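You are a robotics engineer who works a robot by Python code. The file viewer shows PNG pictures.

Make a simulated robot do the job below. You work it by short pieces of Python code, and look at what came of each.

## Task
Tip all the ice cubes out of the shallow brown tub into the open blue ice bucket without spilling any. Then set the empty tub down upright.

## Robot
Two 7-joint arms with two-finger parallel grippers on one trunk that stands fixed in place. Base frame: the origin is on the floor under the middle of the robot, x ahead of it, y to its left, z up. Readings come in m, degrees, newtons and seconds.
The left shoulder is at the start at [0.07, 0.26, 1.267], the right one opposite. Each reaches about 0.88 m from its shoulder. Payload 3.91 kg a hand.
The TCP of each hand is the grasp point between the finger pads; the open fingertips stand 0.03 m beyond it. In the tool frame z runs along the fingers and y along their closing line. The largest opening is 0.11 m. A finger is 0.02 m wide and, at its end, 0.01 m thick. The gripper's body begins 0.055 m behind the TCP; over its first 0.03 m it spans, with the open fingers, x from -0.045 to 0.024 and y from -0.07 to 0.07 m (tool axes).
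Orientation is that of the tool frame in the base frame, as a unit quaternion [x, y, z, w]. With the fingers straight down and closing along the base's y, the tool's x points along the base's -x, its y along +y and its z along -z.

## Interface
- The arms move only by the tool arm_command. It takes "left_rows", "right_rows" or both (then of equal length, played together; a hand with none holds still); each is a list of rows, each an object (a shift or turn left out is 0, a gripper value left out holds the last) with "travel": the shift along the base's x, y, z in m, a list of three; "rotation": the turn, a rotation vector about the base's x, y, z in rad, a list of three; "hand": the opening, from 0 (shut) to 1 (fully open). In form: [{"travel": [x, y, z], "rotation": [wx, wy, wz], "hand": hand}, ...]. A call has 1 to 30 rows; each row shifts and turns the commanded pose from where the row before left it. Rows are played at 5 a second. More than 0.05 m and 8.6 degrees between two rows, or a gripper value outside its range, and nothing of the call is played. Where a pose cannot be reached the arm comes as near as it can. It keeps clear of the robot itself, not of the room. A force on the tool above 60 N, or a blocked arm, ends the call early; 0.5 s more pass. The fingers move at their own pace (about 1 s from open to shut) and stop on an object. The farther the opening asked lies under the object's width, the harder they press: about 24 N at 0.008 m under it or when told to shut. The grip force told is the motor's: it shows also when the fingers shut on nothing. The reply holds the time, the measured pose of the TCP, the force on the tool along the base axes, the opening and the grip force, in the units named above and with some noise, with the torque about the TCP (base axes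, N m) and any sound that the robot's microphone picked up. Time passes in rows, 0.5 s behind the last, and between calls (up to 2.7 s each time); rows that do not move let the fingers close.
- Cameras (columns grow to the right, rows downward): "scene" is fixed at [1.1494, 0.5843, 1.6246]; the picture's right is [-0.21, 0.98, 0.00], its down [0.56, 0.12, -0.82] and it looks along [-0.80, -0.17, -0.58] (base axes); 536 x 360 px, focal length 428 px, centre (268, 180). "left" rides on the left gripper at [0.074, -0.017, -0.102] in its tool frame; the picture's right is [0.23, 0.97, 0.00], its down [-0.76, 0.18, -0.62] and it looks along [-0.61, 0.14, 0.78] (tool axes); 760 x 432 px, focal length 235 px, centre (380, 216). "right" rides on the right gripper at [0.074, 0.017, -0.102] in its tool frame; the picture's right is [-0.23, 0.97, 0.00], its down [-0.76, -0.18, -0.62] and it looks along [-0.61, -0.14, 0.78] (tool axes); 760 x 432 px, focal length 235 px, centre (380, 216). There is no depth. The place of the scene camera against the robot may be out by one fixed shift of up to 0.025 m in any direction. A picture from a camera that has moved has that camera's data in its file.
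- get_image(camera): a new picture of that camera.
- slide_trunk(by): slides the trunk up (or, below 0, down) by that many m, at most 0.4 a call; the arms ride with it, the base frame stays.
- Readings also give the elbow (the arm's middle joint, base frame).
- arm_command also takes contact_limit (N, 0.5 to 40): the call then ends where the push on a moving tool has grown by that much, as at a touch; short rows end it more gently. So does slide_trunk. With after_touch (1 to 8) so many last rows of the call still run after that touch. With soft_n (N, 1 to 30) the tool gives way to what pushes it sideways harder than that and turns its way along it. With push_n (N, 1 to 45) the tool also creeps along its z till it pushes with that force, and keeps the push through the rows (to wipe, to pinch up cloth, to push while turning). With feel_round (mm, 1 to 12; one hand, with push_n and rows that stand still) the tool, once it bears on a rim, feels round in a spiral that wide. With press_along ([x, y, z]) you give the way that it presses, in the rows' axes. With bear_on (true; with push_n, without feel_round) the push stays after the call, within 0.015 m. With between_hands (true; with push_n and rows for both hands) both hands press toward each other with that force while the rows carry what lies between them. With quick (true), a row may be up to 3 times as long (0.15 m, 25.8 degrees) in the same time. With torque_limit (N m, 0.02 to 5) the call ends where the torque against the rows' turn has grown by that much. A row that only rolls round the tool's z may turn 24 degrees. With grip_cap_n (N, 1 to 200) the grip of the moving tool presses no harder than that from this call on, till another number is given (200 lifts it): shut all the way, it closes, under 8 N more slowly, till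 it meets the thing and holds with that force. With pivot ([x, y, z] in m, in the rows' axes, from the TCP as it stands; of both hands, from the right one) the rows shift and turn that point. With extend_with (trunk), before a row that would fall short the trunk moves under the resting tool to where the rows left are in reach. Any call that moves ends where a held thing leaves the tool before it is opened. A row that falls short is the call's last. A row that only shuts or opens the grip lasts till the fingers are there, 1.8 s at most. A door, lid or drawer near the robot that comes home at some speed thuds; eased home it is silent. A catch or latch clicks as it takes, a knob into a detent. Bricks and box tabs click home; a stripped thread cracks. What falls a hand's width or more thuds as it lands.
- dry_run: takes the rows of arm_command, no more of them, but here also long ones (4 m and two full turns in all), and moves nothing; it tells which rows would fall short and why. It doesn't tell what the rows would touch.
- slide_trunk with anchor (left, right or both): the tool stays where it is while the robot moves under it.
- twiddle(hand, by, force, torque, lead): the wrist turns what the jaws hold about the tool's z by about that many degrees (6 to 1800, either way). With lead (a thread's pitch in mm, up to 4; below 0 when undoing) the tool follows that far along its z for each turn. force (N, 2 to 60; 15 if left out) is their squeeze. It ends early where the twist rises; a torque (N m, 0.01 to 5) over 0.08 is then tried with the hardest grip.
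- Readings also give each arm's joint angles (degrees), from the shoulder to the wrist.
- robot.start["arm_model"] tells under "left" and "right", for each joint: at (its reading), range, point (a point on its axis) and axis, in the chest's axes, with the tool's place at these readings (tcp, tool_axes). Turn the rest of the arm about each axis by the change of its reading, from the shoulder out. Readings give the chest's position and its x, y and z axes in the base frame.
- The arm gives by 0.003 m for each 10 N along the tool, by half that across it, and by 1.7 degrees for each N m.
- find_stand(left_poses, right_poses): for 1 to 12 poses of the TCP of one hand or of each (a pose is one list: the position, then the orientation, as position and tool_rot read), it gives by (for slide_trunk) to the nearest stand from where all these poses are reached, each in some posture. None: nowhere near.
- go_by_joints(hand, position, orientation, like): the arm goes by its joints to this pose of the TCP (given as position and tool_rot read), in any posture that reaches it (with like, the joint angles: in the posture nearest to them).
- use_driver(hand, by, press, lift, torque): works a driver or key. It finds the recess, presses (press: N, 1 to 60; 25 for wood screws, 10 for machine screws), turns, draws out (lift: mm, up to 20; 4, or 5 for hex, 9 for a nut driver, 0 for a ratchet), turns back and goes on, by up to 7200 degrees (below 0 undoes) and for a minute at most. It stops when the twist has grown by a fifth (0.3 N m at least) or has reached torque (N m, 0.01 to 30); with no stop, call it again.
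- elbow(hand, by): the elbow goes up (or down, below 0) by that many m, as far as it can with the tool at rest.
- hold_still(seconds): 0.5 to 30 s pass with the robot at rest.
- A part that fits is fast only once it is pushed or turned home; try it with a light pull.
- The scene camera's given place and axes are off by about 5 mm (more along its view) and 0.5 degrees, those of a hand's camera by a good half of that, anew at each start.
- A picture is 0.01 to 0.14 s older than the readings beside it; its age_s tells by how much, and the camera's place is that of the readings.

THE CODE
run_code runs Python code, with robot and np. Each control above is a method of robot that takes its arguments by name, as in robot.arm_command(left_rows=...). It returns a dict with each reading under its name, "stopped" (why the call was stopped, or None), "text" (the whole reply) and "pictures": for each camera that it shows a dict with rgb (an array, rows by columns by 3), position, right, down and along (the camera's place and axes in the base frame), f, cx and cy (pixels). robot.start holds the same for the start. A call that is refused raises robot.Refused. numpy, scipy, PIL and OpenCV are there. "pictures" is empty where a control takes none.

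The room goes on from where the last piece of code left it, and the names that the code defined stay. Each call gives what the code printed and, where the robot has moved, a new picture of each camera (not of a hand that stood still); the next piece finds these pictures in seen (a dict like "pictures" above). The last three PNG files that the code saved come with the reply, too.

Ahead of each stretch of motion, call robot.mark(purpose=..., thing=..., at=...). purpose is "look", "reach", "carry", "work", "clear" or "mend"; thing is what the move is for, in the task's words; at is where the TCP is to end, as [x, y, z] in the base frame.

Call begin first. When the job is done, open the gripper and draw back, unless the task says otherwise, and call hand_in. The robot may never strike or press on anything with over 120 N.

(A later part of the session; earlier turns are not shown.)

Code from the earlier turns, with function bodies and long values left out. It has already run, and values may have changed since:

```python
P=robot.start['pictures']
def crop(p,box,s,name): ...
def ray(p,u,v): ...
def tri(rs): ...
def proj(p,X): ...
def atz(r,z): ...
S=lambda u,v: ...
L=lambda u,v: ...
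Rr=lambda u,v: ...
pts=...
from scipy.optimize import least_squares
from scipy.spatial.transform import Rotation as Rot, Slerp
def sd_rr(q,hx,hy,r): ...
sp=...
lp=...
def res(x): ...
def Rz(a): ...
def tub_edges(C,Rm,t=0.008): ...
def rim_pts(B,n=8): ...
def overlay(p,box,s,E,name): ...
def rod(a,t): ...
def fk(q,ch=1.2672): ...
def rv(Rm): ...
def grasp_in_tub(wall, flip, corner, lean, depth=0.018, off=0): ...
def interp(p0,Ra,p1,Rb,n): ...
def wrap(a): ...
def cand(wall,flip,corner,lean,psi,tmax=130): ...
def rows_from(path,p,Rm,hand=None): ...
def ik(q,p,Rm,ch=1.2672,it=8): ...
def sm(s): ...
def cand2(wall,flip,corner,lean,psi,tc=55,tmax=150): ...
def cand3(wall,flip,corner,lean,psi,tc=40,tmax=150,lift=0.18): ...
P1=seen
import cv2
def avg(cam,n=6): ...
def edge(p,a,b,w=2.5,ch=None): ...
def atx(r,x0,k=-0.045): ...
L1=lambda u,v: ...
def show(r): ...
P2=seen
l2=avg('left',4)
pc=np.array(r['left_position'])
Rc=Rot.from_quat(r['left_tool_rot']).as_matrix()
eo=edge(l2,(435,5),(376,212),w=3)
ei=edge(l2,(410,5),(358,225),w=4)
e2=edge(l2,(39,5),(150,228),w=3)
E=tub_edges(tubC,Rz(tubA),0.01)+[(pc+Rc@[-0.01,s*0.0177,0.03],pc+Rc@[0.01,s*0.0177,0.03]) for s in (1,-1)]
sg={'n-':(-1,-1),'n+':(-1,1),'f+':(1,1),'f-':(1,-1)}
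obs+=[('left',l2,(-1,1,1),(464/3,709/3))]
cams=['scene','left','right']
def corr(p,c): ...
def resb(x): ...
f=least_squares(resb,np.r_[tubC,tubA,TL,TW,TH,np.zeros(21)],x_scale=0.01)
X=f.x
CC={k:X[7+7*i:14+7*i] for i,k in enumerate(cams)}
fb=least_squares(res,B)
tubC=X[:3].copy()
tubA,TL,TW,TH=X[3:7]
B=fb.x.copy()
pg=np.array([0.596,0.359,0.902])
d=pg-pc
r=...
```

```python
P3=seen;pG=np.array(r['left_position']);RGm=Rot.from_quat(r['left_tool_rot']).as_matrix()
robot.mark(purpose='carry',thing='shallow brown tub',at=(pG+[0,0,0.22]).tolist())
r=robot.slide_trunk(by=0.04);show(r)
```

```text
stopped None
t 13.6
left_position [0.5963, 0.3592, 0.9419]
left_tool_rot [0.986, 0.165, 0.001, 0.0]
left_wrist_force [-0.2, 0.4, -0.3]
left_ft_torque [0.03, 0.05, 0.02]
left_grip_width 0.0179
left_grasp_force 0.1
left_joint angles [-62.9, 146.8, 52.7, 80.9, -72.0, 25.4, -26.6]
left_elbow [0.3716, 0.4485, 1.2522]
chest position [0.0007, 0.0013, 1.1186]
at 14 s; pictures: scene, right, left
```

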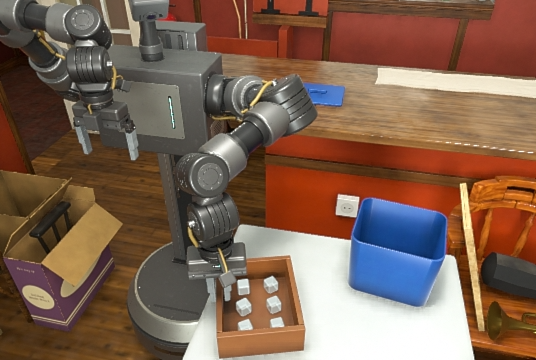

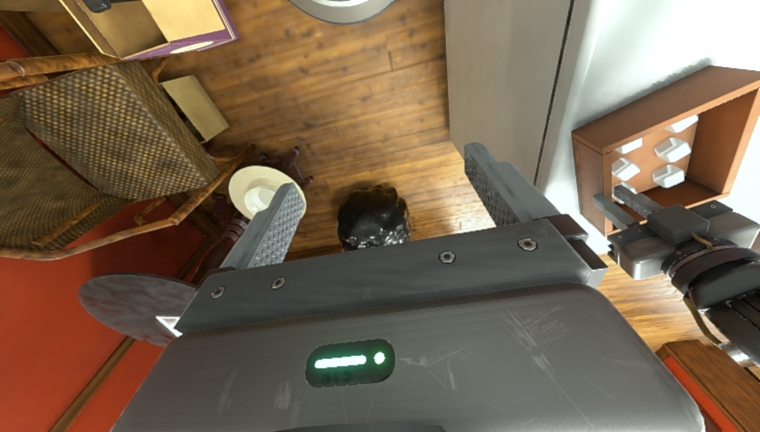

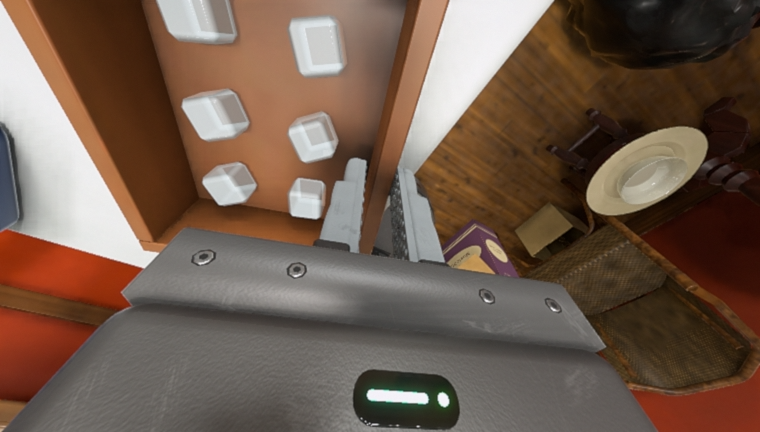

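```python
print(r['text'])
import inspect
print([a for a in dir(robot) if not a.startswith('_')])
print(robot.slide_trunk.__doc__)
g=robot.get_image(camera='left');print(g['text'])
E=tub_edges(tubC,Rz(tubA),0.012)
overlay(corr(g['pictures']['left'],CC['left']),(0,0,500,280),3,E,'a.png');overlay(corr(seen['scene'],CC['scene']),(170,220,330,360),7,E,'b.png')
```

```text
t: 13.6
left_position: [0.5963, 0.3592, 0.9419]
left_tool_rot: [0.986, 0.165, 0.001, 0.0]
left_wrist_force: [-0.2, 0.4, -0.3]
left_ft_torque: [0.03, 0.05, 0.02]
left_grip_width: 0.0179
left_grasp_force: 0.1
left_joint angles: [-62.9, 146.8, 52.7, 80.9, -72.0, 25.4, -26.6]
left_elbow: [0.3716, 0.4485, 1.2522]
right_position: [0.3849, 0.0316, 1.1184]
right_tool_rot: [0.0, 1.0, -0.001, -0.001]
right_wrist_force: [0.8, -0.2, -0.4]
right_ft_torque: [-0.05, 0.02, 0.0]
right_grip_width: 0.11
right_grasp_force: 0.1
right_joint angles: [138.6, -2.0, -97.9, 100.8, -68.6, 45.6, -161.7]
right_elbow: [0.3247, -0.2175, 1.4009]
trunk travel left (down, up): [-0.63, 0.31]
chest position: [0.0007, 0.0013, 1.1186]
chest axes: [[1.0, 0.0, -0.0007], [0.0, 1.0, -0.0007], [0.0007, 0.0007, 1.0]]
['Refused', 'start']
None
taken
at 14 s; pictures: a.png, b.png
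```

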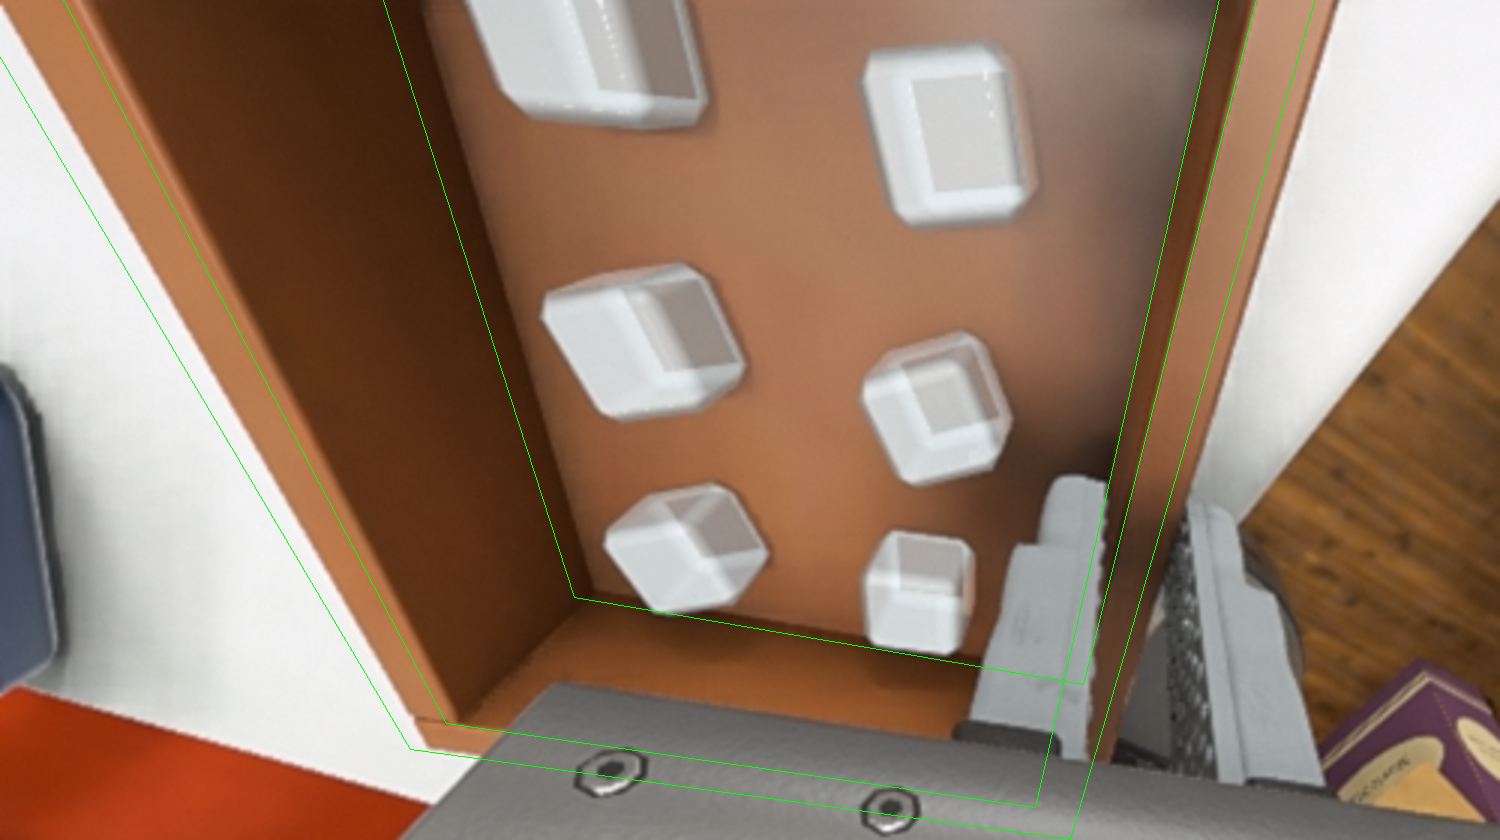

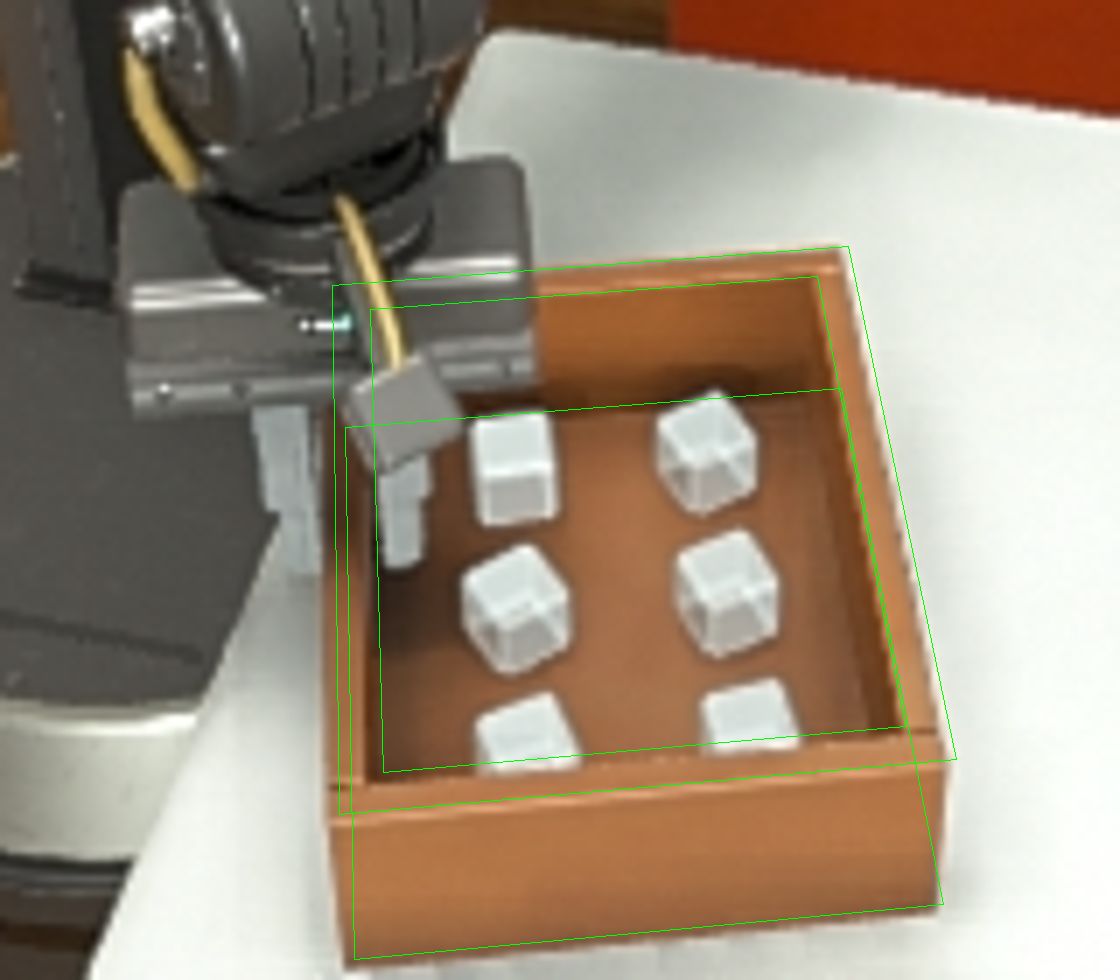

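```python
P4=seen
def shift(a,b,box):
    x0,y0,x1,y1=box
    A=cv2.cvtColor(a['rgb'],cv2.COLOR_RGB2GRAY).astype(np.float32)[y0:y1,x0:x1];Bm=cv2.cvtColor(b['rgb'],cv2.COLOR_RGB2GRAY).astype(np.float32)[y0:y1,x0:x1]
    w=np.eye(2,3,dtype=np.float32);c,w=cv2.findTransformECC(A,Bm,w,cv2.MOTION_TRANSLATION,(3,100,1e-5),None,3);return w[:,2]
for n,p in (('hover',P2),('shut',P3),('after',P4)):
    print(n,'f+',shift(P['scene'],p['scene'],(290,315,320,358)),'n+',shift(P['scene'],p['scene'],(275,248,305,270)),'f-',shift(P['scene'],p['scene'],(208,325,235,360)),'cube',shift(P['scene'],p['scene'],(262,274,286,316)),'bucket',shift(P['scene'],p['scene'],(340,230,380,300)))
for ch in (1.119,):
  for psi in (155,165,175):
    G,p2,dy=cand2((0,-1),1,-1,0,np.radians(psi))
    pc=np.array(r['left_position']);Rc=Rot.from_quat(r['left_tool_rot']).as_matrix()
    print(psi,robot.dry_run(left_rows=rows_from([(G[0]-[0,0.002,0.006],G[1])]+p2,pc,Rc))['text'][:200])
    q=np.radians(r['left_joint angles']);o=[]
    for p,Rm in p2:
        q,e,ps=ik(q,p,Rm,ch,it=10);o.append(ps[3].round(2))
    print(np.array(o[12:]).T)
```

```text
hover f+ [-0.0192  0.0077] n+ [-0.0789 -0.0553] f- [-0.0389  0.0819] cube [ 0.0049 -0.0139] bucket [0.0107 0.0004]
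shut f+ [-0.2304  0.0034] n+ [-0.2608 -0.0514] f- [-0.0989  0.116 ] cube [-0.1507 -0.0037] bucket [ 0.0043 -0.012 ]
after f+ [-1.4921  0.0818] n+ [-1.5016  0.1454] f- [-1.2643  0.2572] cube [-1.1371  0.171 ] bucket [ 0.0105 -0.0086]
155 every row is in reach
[[0.08 0.09 0.07 0.04 0.03 0.02 0.02 0.03 0.04 0.06]
 [0.63 0.64 0.64 0.63 0.61 0.6  0.58 0.56 0.54 0.52]
 [1.19 1.11 1.07 1.02 0.99 0.96 0.92 0.89 0.87 0.84]]
165 every row is in reach
[[0.08 0.1  0.08 0.05 0.04 0.03 0.03 0.04 0.06 0.07]
 [0.63 0.64 0.63 0.62 0.6  0.58 0.56 0.53 0.51 0.48]
 [1.18 1.1  1.05 1.   0.96 0.92 0.89 0.86 0.83 0.81]]
175 every row is in reach
[[0.08 0.1  0.08 0.06 0.05 0.04 0.05 0.06 0.07 0.09]
 [0.63 0.64 0.63 0.61 0.59 0.57 0.54 0.5  0.47 0.45]
 [1.18 1.09 1.03 0.98 0.94 0.9  0.86 0.83 0.81 0.79]]
at 14 s; pictures: scene, left
```

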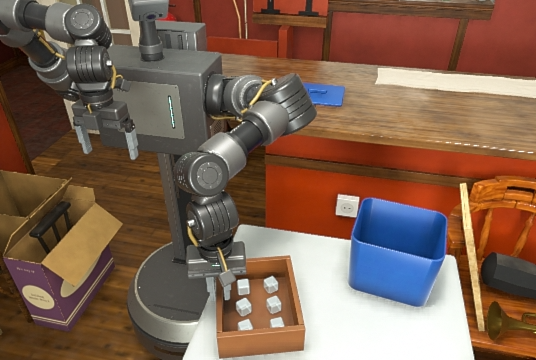

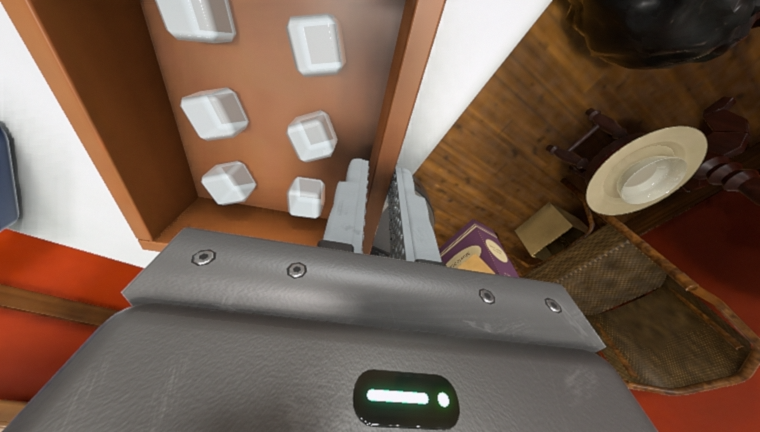

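```python
r=robot.hold_still(seconds=0.5);show(r)
l5=avg('left',3)
pc=np.array(r['left_position']);Rc=Rot.from_quat(r['left_tool_rot']).as_matrix()
eo=edge(l5,(443,5),(398,160),w=3);ei=edge(l5,(416,5),(378,160),w=3)
q=corr(l5,CC['left'])
for qq in (l5,q):print('outer',[Rc.T@(atz(ray(qq,*a),0.918)-pc) for a in eo],'inner',[Rc.T@(atz(ray(qq,*a),0.918)-pc) for a in ei])
crop(l5,(280,100,480,280),6,'a.png')
```

```text
stopped None
t 14.4
left_position [0.5947, 0.3574, 0.9428]
left_tool_rot [0.986, 0.165, 0.0, 0.0]
left_wrist_force [-0.3, 0.0, 0.7]
left_ft_torque [-0.02, 0.0, -0.01]
left_grip_width 0.0117
left_grasp_force 24.3
left_joint angles [-62.9, 146.8, 52.7, 80.9, -72.1, 25.4, -26.6]
left_elbow [0.3713, 0.4475, 1.2522]
chest position [-0.0006, -0.0001, 1.1192]
outer [array([0.0884, 0.0051, 0.0248]), array([0.0197, 0.005 , 0.0248])] inner [array([ 0.0859, -0.0058,  0.0248]), array([ 0.017 , -0.0063,  0.0248])]
outer [array([0.0855, 0.0045, 0.0248]), array([0.0182, 0.0046, 0.0248])] inner [array([ 0.083 , -0.0061,  0.0248]), array([ 0.0155, -0.0065,  0.0248])]
at 14 s; pictures: scene, a.png
```

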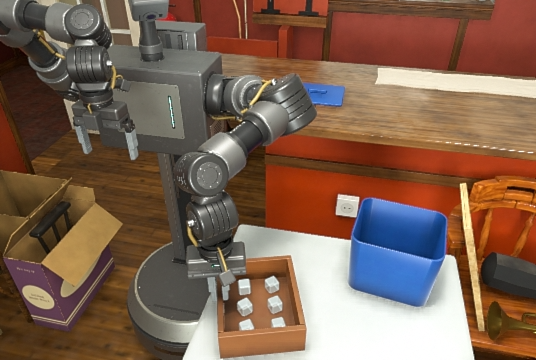

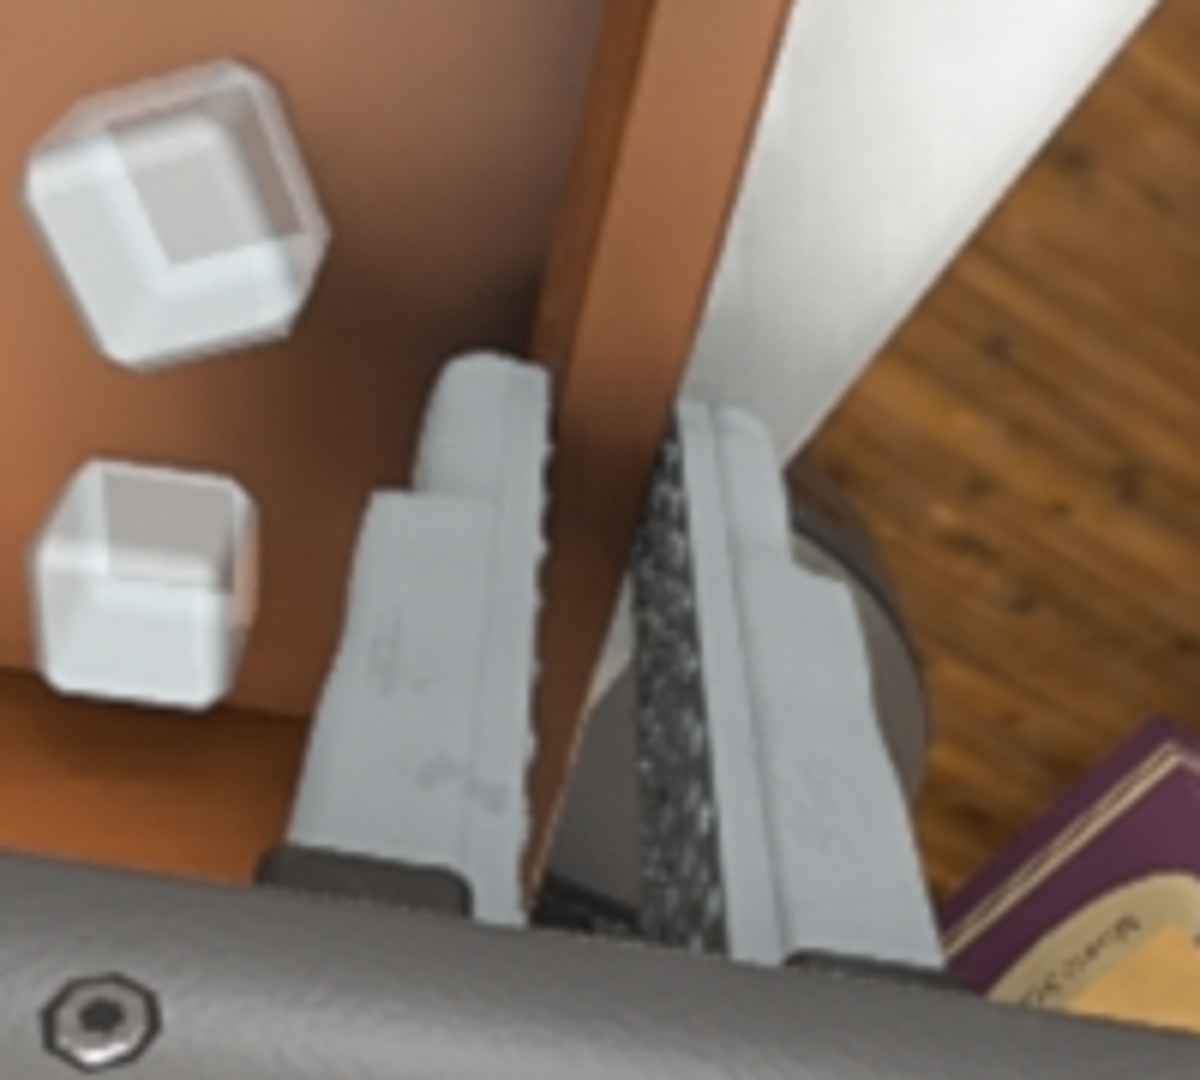

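```python
tgt=np.array([pc[0],pc[1],0.900])
rows=[{'hand':0.026/0.11}]+[{'travel':[0,0,(0.900-pc[2])/4]}]*4
t=robot.dry_run(left_rows=rows)['text'];print(t)
if t.startswith('every'):
    robot.mark(purpose='mend',thing='shallow brown tub',at=tgt.tolist())
    r=robot.arm_command(left_rows=rows);show(r)
    if not r['stopped'] and abs(r['left_wrist_force'][2])<4:
        r=robot.arm_command(left_rows=[{'hand':0},{},{}]);show(r)
        pG=np.array(r['left_position']);RGm=Rot.from_quat(r['left_tool_rot']).as_matrix()
        lG=avg('left',2)
        robot.mark(purpose='carry',thing='shallow brown tub',at=(pG+[0,0,0.04]).tolist())
        r=robot.arm_command(left_rows=[{'travel':[0,0,d]} for d in (0.005,0.01,0.01,0.01,0.005)]+[{},{},{}]);show(r)
```

```text
every row is in reach
stopped None
t 16.3
left_position [0.5945, 0.3586, 0.8977]
left_tool_rot [0.986, 0.165, 0.0, 0.0]
left_wrist_force [-0.9, 0.0, -0.8]
left_ft_torque [0.03, 0.02, 0.0]
left_grip_width 0.0261
left_grasp_force 0.1
left_joint angles [-66.3, 146.7, 49.7, 82.6, -65.8, 22.8, -23.8]
left_elbow [0.3806, 0.4484, 1.2342]
chest position [0.0006, 0.0003, 1.1204]
stopped None
t 17.4
left_position [0.5948, 0.3586, 0.8975]
left_tool_rot [0.986, 0.164, 0.0, 0.0]
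left_wrist_force [0.1, -0.5, 0.2]
left_ft_torque [-0.01, -0.04, 0.0]
left_grip_width 0.0117
left_grasp_force 23.6
left_joint angles [-66.3, 146.7, 49.7, 82.5, -65.8, 22.8, -23.9]
left_elbow [0.3806, 0.4484, 1.2342]
chest position [0.0008, 0.0003, 1.1204]
stopped None
t 20.1
left_position [0.5942, 0.3573, 0.9389]
left_tool_rot [0.986, 0.165, 0.001, 0.003]
left_wrist_force [0.5, -0.2, -5.6]
left_ft_torque [-0.47, -0.16, 0.01]
left_grip_width 0.0117
left_grasp_force 24.3
left_joint angles [-62.5, 146.8, 51.4, 81.7, -70.3, 25.7, -25.7]
left_elbow [0.3707, 0.4459, 1.2559]
chest position [0.001, 0.0006, 1.119]
at 20 s; pictures: scene, left
```

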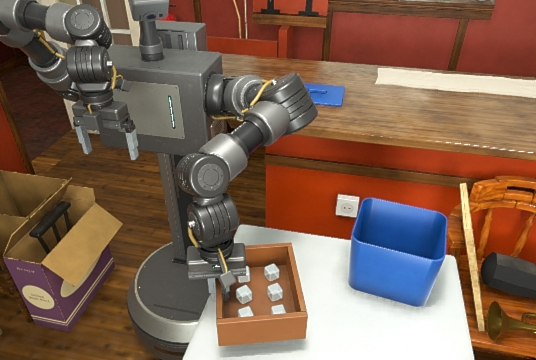

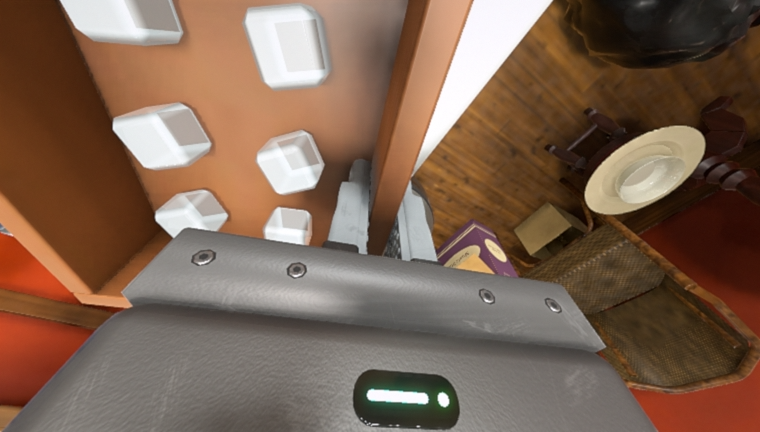

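```python
Rt0=Rz(tubA);g=Rt0.T@(pG-tubC);print(g);g[1]=-(TW/2-0.006)
Rg=np.diag([1.,-1,-1])
lip=np.array([-TL/2,TW/2,TH]);heel=lip*[1,1,0]
def Rtub(psi,t,beta):
    b=np.radians(beta);d=np.array([-np.sin(b),np.cos(b),0])
    return Rz(np.radians(psi)-np.arctan2(d[1],d[0]))@rod(np.cross([0,0,1],d),np.radians(t))
def betaf(t,gx=0.42):
    s=max(np.sin(np.radians(t)),1e-6);a=gx/s;b=np.sin(np.radians(47))
    return np.degrees(np.arcsin((a**-8+b**-8)**(-1/8)))
def boxpts(lo,hi,n=9):
    ax=[np.linspace(a,b,n) for a,b in zip(lo,hi)];Gd=np.array(np.meshgrid(*ax)).reshape(3,-1).T
    return Gd[((Gd==lo)|(Gd==hi)).any(1)]
TUBP=(boxpts(np.array([-TL/2,-TW/2,0]),np.array([TL/2,TW/2,TH]),25)-g)@Rg
HANDP=np.r_[boxpts(np.array([-0.045,-0.075,-0.125]),np.array([0.03,0.075,-0.055])),boxpts(np.array([0.06,-0.04,-0.14]),np.array([0.11,0.0,-0.09])),boxpts(np.array([-0.06,-0.06,-0.24]),np.array([0.06,0.06,-0.125]))]
def bdist(W):
    q=(W[:,:2]-B[:2])@Rz(B[3])[:2,:2];s=sd_rr(q,*B[4:7]);return np.sqrt(s**2+np.maximum(W[:,2]-B[2],0)**2).min()-0.002
def check(path,q=None,ch=1.12,lab=None):
    for i,(p,Rm) in enumerate(path):
        T=p+TUBP@Rm.T;H=p+HANDP@Rm.T;s=''
        if q is not None:
            q,e,ps=ik(q,p,Rm,ch,it=8);s='e %.3f %s el %s'%(e,np.degrees(q).round().astype(int),ps[3].round(2))
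        print(i,'tilt %.0f'%np.degrees(np.arccos(-Rm[2,2])),p.round(3),'tub %.3f hand %.3f low %.3f'%(bdist(T),bdist(H),T[:,2].min()),s)
def tool(Rt,pt_tub,W):return W+Rt@(g-pt_tub),Rt@Rg
def cur(r):return np.array(r['left_position']),Rot.from_quat(r['left_tool_rot']).as_matrix()
pc,Rc=cur(r);Rc=Rt0@Rg
h0=pc+Rt0@(heel-g);psi0=np.degrees(tubA)+90+47
def plan(PSI,N=24):
    dd=np.array([np.cos(np.radians(PSI)),np.sin(np.radians(PSI)),0]);lat=np.cross([0,0,1],dd)
    c=np.array([B[0],B[1],B[2]])+0.025*lat
    h1=c-0.062*dd+[0,0,0.025]
    A=[]
    for s in np.linspace(0,1,N+1)[1:]:
        t=62*(0.6*sm(s/0.7)+0.4*s)
        h=h0+(h1-h0)*np.array([sm((s-0.25)/0.75)]*2+[sm(s/0.66)])
        A.append(tool(Rtub(psi0+(PSI-psi0)*sm(s),t,betaf(t)),heel,h))
    Bp=[]
    for t in np.arange(70,151,10):
        Rt=Rtub(PSI,t,betaf(t))
        if t<=90:Bp.append(tool(Rt,heel,h1-0.02*dd*(t-62)/28-[0,0,0.008*(t-62)/28]))
        else:Bp.append(tool(Rt,lip,c-0.015*dd+[0,0,0.017]))
    return A,Bp
for PSI in (162,172):
    A,Bp=plan(PSI)
    print(PSI,robot.dry_run(left_rows=rows_from(A,pc,Rc))['text'][:200],'|',robot.dry_run(left_rows=rows_from(A[1::2]+Bp,pc,Rc))['text'][:200])
    check(A+Bp,np.radians(r['left_joint angles']))
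```

```text
every row is in reach | every row is in reach
0 tilt 1 [0.593 0.358 0.945] tub 0.122 hand 0.208 low 0.896 e 0.000 [-60 147  48  84 -66  27 -24] el [0.37 0.45 1.27]
1 tilt 4 [0.592 0.359 0.956] tub 0.120 hand 0.205 low 0.900 e 0.000 [-57 146  46  87 -64  26 -22] el [0.36 0.45 1.28]
2 tilt 6 [0.589 0.36  0.971] tub 0.118 hand 0.202 low 0.907 e 0.000 [-55 144  46  89 -63  25 -21] el [0.34 0.47 1.29]
3 tilt 9 [0.586 0.362 0.99 ] tub 0.115 hand 0.199 low 0.916 e 0.000 [-52 142  46  92 -62  24 -20] el [0.33 0.48 1.3 ]
4 tilt 13 [0.582 0.365 1.011] tub 0.112 hand 0.197 low 0.926 e 0.000 [-48 139  46  95 -61  23 -18] el [0.31 0.49 1.3 ]
5 tilt 17 [0.577 0.368 1.034] tub 0.108 hand 0.195 low 0.938 e 0.000 [-45 136  46  98 -60  22 -17] el [0.29 0.51 1.31]
6 tilt 21 [0.571 0.374 1.058] tub 0.105 hand 0.194 low 0.950 e 0.000 [-41 133  46 101 -59  21 -16] el [0.27 0.52 1.32]
7 tilt 26 [0.565 0.384 1.082] tub 0.100 hand 0.191 low 0.963 e 0.000 [-36 130  46 103 -59  20 -16] el [0.24 0.54 1.32]
8 tilt 30 [0.559 0.399 1.106] tub 0.093 hand 0.187 low 0.976 e 0.000 [-32 126  46 104 -59  20 -16] el [0.22 0.55 1.31]
9 tilt 34 [0.554 0.42  1.129] tub 0.084 hand 0.182 low 0.988 e 0.000 [-28 123  45 103 -59  20 -17] el [0.19 0.57 1.31]
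10 tilt 38 [0.549 0.444 1.15 ] tub 0.074 hand 0.177 low 1.000 e 0.000 [-24 119  44 102 -59  20 -17] el [0.17 0.58 1.3 ]
11 tilt 42 [0.544 0.47  1.169] tub 0.065 hand 0.173 low 1.010 e 0.000 [-20 116  43 100 -60  21 -19] el [0.15 0.59 1.29]
12 tilt 46 [0.537 0.495 1.185] tub 0.056 hand 0.170 low 1.018 e 0.000 [-16 113  42  98 -61  21 -20] el [0.14 0.6  1.27]
13 tilt 49 [0.531 0.519 1.197] tub 0.048 hand 0.168 low 1.025 e 0.000 [-13 111  40  95 -62  22 -22] el [0.13 0.61 1.26]
14 tilt 52 [0.525 0.542 1.205] tub 0.040 hand 0.167 low 1.029 e 0.000 [-10 108  39  93 -62  23 -25] el [0.12 0.61 1.25]
15 tilt 53 [0.52  0.563 1.208] tub 0.031 hand 0.165 low 1.030 e 0.000 [ -7 107  37  90 -63  24 -27] el [0.11 0.62 1.24]
16 tilt 55 [0.517 0.582 1.21 ] tub 0.024 hand 0.163 low 1.030 e 0.000 [ -5 106  35  88 -63  24 -30] el [0.11 0.62 1.24]
17 tilt 56 [0.514 0.599 1.211] tub 0.024 hand 0.164 low 1.030 e 0.000 [ -4 105  34  85 -63  26 -32] el [0.1  0.62 1.23]
18 tilt 57 [0.512 0.615 1.212] tub 0.029 hand 0.165 low 1.030 e 0.000 [ -2 105  32  82 -63  27 -34] el [0.1  0.62 1.23]
19 tilt 58 [0.509 0.629 1.214] tub 0.031 hand 0.167 low 1.030 e 0.000 [ -1 105  30  80 -63  28 -36] el [0.1  0.62 1.23]
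20 tilt 59 [0.506 0.641 1.215] tub 0.032 hand 0.170 low 1.030 e 0.000 [  1 104  29  78 -63  29 -38] el [0.1  0.62 1.23]
21 tilt 60 [0.503 0.651 1.216] tub 0.032 hand 0.171 low 1.030 e 0.000 [  2 104  27  76 -63  30 -39] el [0.09 0.62 1.23]
22 tilt 61 [0.5   0.658 1.217] tub 0.033 hand 0.171 low 1.030 e 0.000 [  4 103  26  75 -62  30 -40] el [0.09 0.62 1.22]
23 tilt 62 [0.497 0.661 1.217] tub 0.033 hand 0.171 low 1.030 e 0.000 [  5 103  25  75 -63  30 -40] el [0.09 0.63 1.22]
24 tilt 70 [0.479 0.673 1.22 ] tub 0.028 hand 0.167 low 1.028 e 0.000 [ 18  93  25  76 -69  25 -44] el [0.09 0.64 1.16]
25 tilt 80 [0.455 0.686 1.218] tub 0.021 hand 0.145 low 1.025 e 0.000 [ 21  81  44  75 -81  15 -51] el [0.11 0.64 1.09]
26 tilt 90 [0.431 0.695 1.21 ] tub 0.016 hand 0.116 low 1.022 e 0.000 [  8  73  63  79 -78  17 -53] el [0.1  0.63 1.04]
27 tilt 100 [0.399 0.704 1.211] tub 0.027 hand 0.099 low 1.022 e 0.000 [  0  67  73  83 -74  22 -53] el [0.08 0.62 1.  ]
28 tilt 110 [0.366 0.71  1.206] tub 0.038 hand 0.082 low 1.022 e 0.000 [ -2  61  79  86 -69  28 -54] el [0.07 0.61 0.96]
29 tilt 120 [0.334 0.712 1.196] tub 0.048 hand 0.067 low 1.022 e 0.000 [ -2  54  82  89 -64  33 -56] el [0.07 0.58 0.92]
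30 tilt 130 [0.302 0.709 1.18 ] tub 0.057 hand 0.052 low 1.022 e 0.000 [ -1  47  85  92 -60  37 -60] el [0.07 0.56 0.88]
31 tilt 140 [0.273 0.698 1.159] tub 0.056 hand 0.039 low 1.022 e 0.000 [  2  39  87  96 -56  42 -64] el [0.08 0.52 0.84]
32 tilt 150 [0.249 0.685 1.132] tub 0.047 hand 0.027 low 1.022 e 0.000 [  5  31  88  98 -53  47 -70] el [0.1  0.48 0.81]
172 every row is in reach | every row is in reach
0 tilt 1 [0.593 0.358 0.945] tub 0.122 hand 0.208 low 0.896 e 0.000 [-60 147  48  84 -66  27 -24] el [0.37 0.45 1.27]
1 tilt 4 [0.592 0.359 0.956] tub 0.120 hand 0.205 low 0.900 e 0.000 [-57 146  46  86 -64  26 -22] el [0.36 0.45 1.28]
2 tilt 6 [0.59  0.361 0.971] tub 0.118 hand 0.202 low 0.907 e 0.000 [-55 144  46  89 -63  25 -21] el [0.34 0.47 1.29]
3 tilt 9 [0.588 0.364 0.99 ] tub 0.114 hand 0.199 low 0.916 e 0.000 [-52 142  46  92 -62  24 -19] el [0.33 0.48 1.3 ]
4 tilt 13 [0.584 0.368 1.011] tub 0.111 hand 0.196 low 0.926 e 0.000 [-48 139  46  95 -61  23 -18] el [0.31 0.49 1.3 ]
5 tilt 17 [0.58  0.372 1.034] tub 0.107 hand 0.194 low 0.938 e 0.000 [-45 136  46  97 -60  22 -16] el [0.29 0.5  1.31]
6 tilt 21 [0.575 0.378 1.058] tub 0.103 hand 0.192 low 0.950 e 0.000 [-41 134  46 100 -59  20 -15] el [0.27 0.52 1.32]
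7 tilt 26 [0.569 0.39  1.082] tub 0.098 hand 0.189 low 0.963 e 0.000 [-37 130  46 102 -59  19 -15] el [0.24 0.53 1.32]
8 tilt 30 [0.565 0.406 1.106] tub 0.090 hand 0.185 low 0.976 e 0.000 [-33 127  45 103 -59  19 -14] el [0.22 0.55 1.32]
9 tilt 34 [0.56  0.428 1.129] tub 0.080 hand 0.180 low 0.988 e 0.000 [-28 124  44 102 -59  18 -14] el [0.2  0.56 1.31]
10 tilt 38 [0.556 0.454 1.15 ] tub 0.071 hand 0.175 low 1.000 e 0.000 [-24 120  43 101 -60  18 -14] el [0.18 0.58 1.3 ]
11 tilt 42 [0.55  0.481 1.169] tub 0.061 hand 0.172 low 1.010 e 0.000 [-20 117  42  99 -60  18 -15] el [0.16 0.59 1.29]
12 tilt 46 [0.544 0.507 1.185] tub 0.052 hand 0.169 low 1.018 e 0.000 [-16 114  41  97 -61  18 -16] el [0.14 0.6  1.28]
13 tilt 49 [0.538 0.532 1.197] tub 0.044 hand 0.167 low 1.025 e 0.000 [-13 111  40  95 -62  18 -18] el [0.13 0.61 1.27]
14 tilt 52 [0.532 0.556 1.205] tub 0.037 hand 0.166 low 1.029 e 0.000 [-10 109  38  93 -62  18 -20] el [0.12 0.61 1.26]
15 tilt 53 [0.527 0.578 1.208] tub 0.028 hand 0.164 low 1.030 e 0.000 [ -7 107  37  91 -63  18 -22] el [0.11 0.62 1.25]
16 tilt 55 [0.524 0.598 1.21 ] tub 0.023 hand 0.163 low 1.030 e 0.000 [ -5 106  35  89 -63  18 -24] el [0.11 0.62 1.24]
17 tilt 56 [0.522 0.616 1.211] tub 0.025 hand 0.164 low 1.030 e 0.000 [ -3 105  33  86 -63  18 -26] el [0.1  0.62 1.24]
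18 tilt 57 [0.519 0.632 1.212] tub 0.027 hand 0.166 low 1.030 e 0.000 [ -2 105  32  84 -63  19 -28] el [0.1  0.62 1.23]
19 tilt 58 [0.516 0.647 1.214] tub 0.028 hand 0.168 low 1.030 e 0.000 [ -1 104  31  81 -62  19 -30] el [0.1  0.62 1.23]
20 tilt 59 [0.514 0.66  1.215] tub 0.029 hand 0.169 low 1.030 e 0.000 [  1 104  29  80 -62  20 -31] el [0.1  0.62 1.22]
21 tilt 60 [0.511 0.669 1.216] tub 0.029 hand 0.169 low 1.030 e 0.000 [  2 103  28  78 -62  20 -32] el [0.09 0.63 1.22]
22 tilt 61 [0.507 0.676 1.217] tub 0.029 hand 0.170 low 1.030 e 0.000 [  4 102  27  78 -62  20 -33] el [0.09 0.63 1.22]
23 tilt 62 [0.504 0.679 1.217] tub 0.030 hand 0.170 low 1.030 e 0.000 [  6 101  26  78 -62  19 -34] el [0.09 0.63 1.21]
24 tilt 70 [0.484 0.688 1.22 ] tub 0.024 hand 0.166 low 1.028 e 0.000 [ 20  90  29  80 -71  11 -39] el [0.09 0.64 1.14]
25 tilt 80 [0.459 0.696 1.218] tub 0.019 hand 0.145 low 1.025 e 0.000 [ 19  77  49  83 -80   3 -44] el [0.11 0.63 1.07]
26 tilt 90 [0.433 0.701 1.21 ] tub 0.015 hand 0.116 low 1.022 e 0.000 [  9  69  65  89 -76   5 -47] el [0.1  0.62 1.02]
27 tilt 100 [0.4   0.704 1.211] tub 0.026 hand 0.099 low 1.022 e 0.000 [  3  63  75  93 -72   9 -48] el [0.09 0.61 0.97]
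28 tilt 110 [0.367 0.705 1.206] tub 0.037 hand 0.082 low 1.022 e 0.000 [  1  56  80  97 -67  14 -51] el [0.08 0.59 0.93]
29 tilt 120 [0.335 0.701 1.196] tub 0.046 hand 0.066 low 1.022 e 0.000 [  2  49  84 100 -63  19 -55] el [0.08 0.56 0.89]
30 tilt 130 [0.304 0.693 1.18 ] tub 0.054 hand 0.050 low 1.022 e 0.000 [  3  41  86 103 -59  25 -60] el [0.09 0.53 0.85]
31 tilt 140 [0.277 0.677 1.159] tub 0.054 hand 0.035 low 1.022 e 0.000 [  6  33  88 106 -55  31 -67] el [0.1  0.49 0.82]
32 tilt 150 [0.256 0.66  1.132] tub 0.044 hand 0.022 low 1.022 e 0.000 [  9  25  89 108 -51  38 -74] el [0.12 0.45 0.79]
at 20 s; pictures: scene
```

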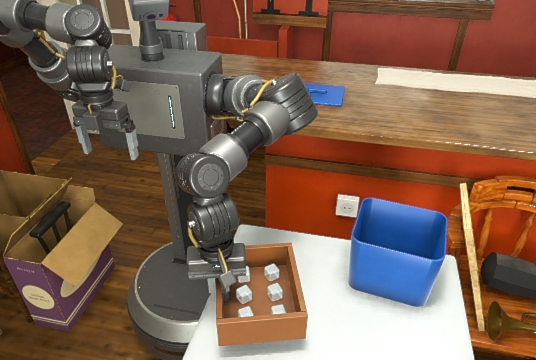

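```python
PSI=168
dd=np.array([np.cos(np.radians(PSI)),np.sin(np.radians(PSI)),0]);lat=np.cross([0,0,1],dd)
c=np.array([B[0],B[1],B[2]])+0.025*lat
h1=c-0.055*dd+[0,0,0.028]
A=[];N=26
for s in np.linspace(0,1,N+1)[1:]:
    t=30*sm(s/0.7)+15*s
    h=h0+(h1-h0)*np.array([sm((s-0.25)/0.75)]*2+[sm(s/0.62)])
    A.append(tool(Rtub(psi0+(PSI-psi0)*sm(s),t,betaf(t)),heel,h))
rowsA=rows_from(A,pc,Rc)
t=robot.dry_run(left_rows=rowsA)['text'];print(t)
t2=robot.dry_run(left_rows=rows_from(A[1::2]+plan(PSI)[1],pc,Rc))['text'];print(t2)
check(A,np.radians(r['left_joint angles']))
if t.startswith('every') and t2.startswith('every'):
    robot.mark(purpose='carry',thing='shallow brown tub',at=A[-1][0].tolist())
    r=robot.arm_command(left_rows=rowsA[:14]);show(r);print(A[13][0])
```

```text
every row is in reach
every row is in reach
0 tilt 1 [0.594 0.358 0.943] tub 0.123 hand 0.209 low 0.895 e 0.000 [-61 147  49  83 -68  27 -25] el [0.37 0.45 1.26]
1 tilt 2 [0.593 0.359 0.952] tub 0.121 hand 0.207 low 0.900 e 0.000 [-59 147  47  85 -65  27 -23] el [0.36 0.45 1.27]
2 tilt 4 [0.592 0.36  0.964] tub 0.120 hand 0.205 low 0.907 e 0.000 [-56 146  46  87 -64  27 -22] el [0.35 0.46 1.28]
3 tilt 6 [0.591 0.362 0.979] tub 0.118 hand 0.203 low 0.915 e 0.000 [-54 144  46  88 -64  27 -21] el [0.34 0.46 1.29]
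4 tilt 8 [0.589 0.364 0.997] tub 0.115 hand 0.201 low 0.926 e 0.000 [-51 143  46  90 -63  26 -20] el [0.33 0.47 1.3 ]
5 tilt 11 [0.587 0.366 1.016] tub 0.113 hand 0.201 low 0.937 e 0.000 [-49 141  46  92 -63  26 -19] el [0.32 0.48 1.31]
6 tilt 14 [0.584 0.369 1.037] tub 0.111 hand 0.201 low 0.950 e 0.000 [-46 139  46  94 -62  25 -18] el [0.3  0.49 1.32]
7 tilt 17 [0.58  0.375 1.058] tub 0.108 hand 0.200 low 0.963 e 0.000 [-43 137  46  95 -62  25 -18] el [0.28 0.5  1.32]
8 tilt 20 [0.577 0.384 1.08 ] tub 0.103 hand 0.199 low 0.976 e 0.000 [-39 135  46  96 -62  25 -18] el [0.27 0.51 1.33]
9 tilt 23 [0.573 0.396 1.1  ] tub 0.097 hand 0.197 low 0.988 e 0.000 [-36 133  45  97 -62  24 -18] el [0.25 0.52 1.33]
10 tilt 26 [0.569 0.411 1.12 ] tub 0.090 hand 0.194 low 1.000 e 0.000 [-32 131  44  97 -62  24 -19] el [0.23 0.53 1.33]
11 tilt 29 [0.565 0.428 1.138] tub 0.082 hand 0.191 low 1.010 e 0.000 [-29 129  43  96 -62  25 -20] el [0.21 0.54 1.33]
12 tilt 32 [0.562 0.448 1.154] tub 0.072 hand 0.188 low 1.019 e 0.000 [-26 127  42  95 -62  25 -21] el [0.2  0.55 1.33]
13 tilt 34 [0.559 0.469 1.167] tub 0.063 hand 0.185 low 1.026 e 0.000 [-24 125  40  93 -62  25 -22] el [0.18 0.56 1.32]
14 tilt 36 [0.557 0.49  1.177] tub 0.053 hand 0.181 low 1.031 e 0.000 [-21 123  38  91 -62  26 -23] el [0.17 0.57 1.32]
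15 tilt 38 [0.554 0.512 1.183] tub 0.044 hand 0.176 low 1.033 e 0.000 [-19 122  37  89 -62  26 -24] el [0.16 0.57 1.32]
16 tilt 39 [0.552 0.532 1.186] tub 0.034 hand 0.172 low 1.033 e 0.000 [-18 121  35  87 -61  27 -26] el [0.16 0.58 1.31]
17 tilt 40 [0.551 0.55  1.188] tub 0.027 hand 0.169 low 1.033 e 0.000 [-16 120  33  85 -61  27 -27] el [0.15 0.58 1.31]
18 tilt 41 [0.55  0.567 1.19 ] tub 0.027 hand 0.168 low 1.033 e 0.000 [-16 120  31  83 -60  28 -29] el [0.15 0.58 1.31]
19 tilt 42 [0.549 0.583 1.191] tub 0.032 hand 0.167 low 1.033 e 0.000 [-15 120  29  80 -60  29 -31] el [0.15 0.58 1.31]
20 tilt 42 [0.547 0.598 1.192] tub 0.034 hand 0.168 low 1.033 e 0.000 [-15 119  28  78 -59  30 -32] el [0.15 0.58 1.31]
21 tilt 43 [0.546 0.611 1.193] tub 0.035 hand 0.169 low 1.033 e 0.000 [-14 119  27  76 -59  31 -33] el [0.15 0.58 1.3 ]
22 tilt 43 [0.545 0.622 1.194] tub 0.036 hand 0.169 low 1.033 e 0.000 [-14 119  25  74 -58  32 -34] el [0.14 0.58 1.3 ]
23 tilt 44 [0.544 0.63  1.196] tub 0.037 hand 0.170 low 1.033 e 0.000 [-14 119  24  73 -58  33 -34] el [0.14 0.58 1.3 ]
24 tilt 44 [0.543 0.636 1.197] tub 0.037 hand 0.170 low 1.033 e 0.000 [-13 119  24  72 -57  34 -35] el [0.14 0.59 1.3 ]
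25 tilt 45 [0.541 0.639 1.198] tub 0.038 hand 0.170 low 1.033 e 0.000 [-13 119  23  72 -57  34 -34] el [0.14 0.59 1.3 ]
stopped None
t 23.4
left_position [0.5599, 0.4683, 1.1693]
left_tool_rot [0.923, 0.247, 0.248, 0.158]
left_wrist_force [0.8, -0.1, -6.3]
left_ft_torque [-0.48, -0.14, 0.0]
left_grip_width 0.0117
left_grasp_force 24.0
left_joint angles [-29.8, 122.1, 53.0, 91.8, -70.7, 21.9, -24.6]
left_elbow [0.1979, 0.5668, 1.3033]
chest position [0.0011, 0.0009, 1.1194]
[0.5592 0.4688 1.167 ]
at 23 s; pictures: scene, left
```

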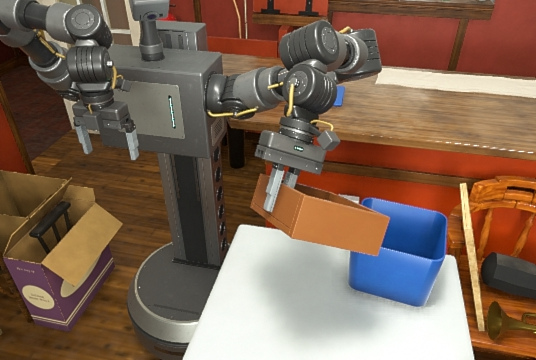

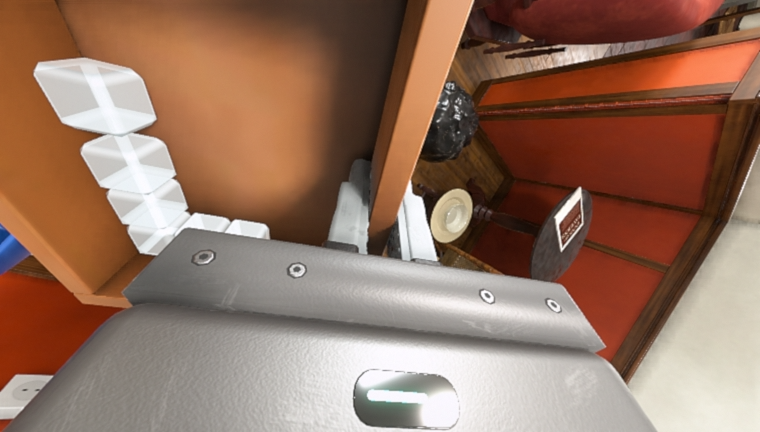

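```python
P6=seen;pc6,Rc6=cur(r)
def tubpose(p,Rm):Rt=Rm@Rg.T;return p-Rt@g,Rt
Ct,Rt=tubpose(pc6,Rc6);q=corr(P6['left'],CC['left'])
for uv in [(97,97),(129,163),(147,202),(158,233),(207,226),(248,233)]:
    o,d=ray(q,*uv);w=atz((Rt.T@(o-Ct),Rt.T@d),0.022);print(w,w-lip,'lat %.3f'%((Rtub(PSI,100,betaf(100))@(w-lip))@lat))
rp=rim_pts(B);EB=[(rp[i],rp[(i+1)%len(rp)]) for i in range(len(rp))]
overlay(corr(P6['scene'],CC['scene']),(220,120,480,330),5,tub_edges(Ct,Rt,0.012)+EB,'a.png')
overlay(q,(0,0,500,330),3,[e for e in tub_edges(Ct,Rt,0.012)],'b.png')
```

```text
[0.0147 0.0667 0.022 ] [ 0.113  -0.0171 -0.0447] lat -0.095
[-0.0204  0.0664  0.022 ] [ 0.0779 -0.0175 -0.0447] lat -0.063
[-0.0483  0.0667  0.022 ] [ 0.0499 -0.0172 -0.0447] lat -0.038
[-0.0768  0.0693  0.022 ] [ 0.0215 -0.0146 -0.0447] lat -0.013
[-0.0618  0.0339  0.022 ] [ 0.0365 -0.05   -0.0447] lat -0.012
[-0.0623  0.0069  0.022 ] [ 0.036  -0.0769 -0.0447] lat 0.000
at 23 s; pictures: a.png, b.png
```

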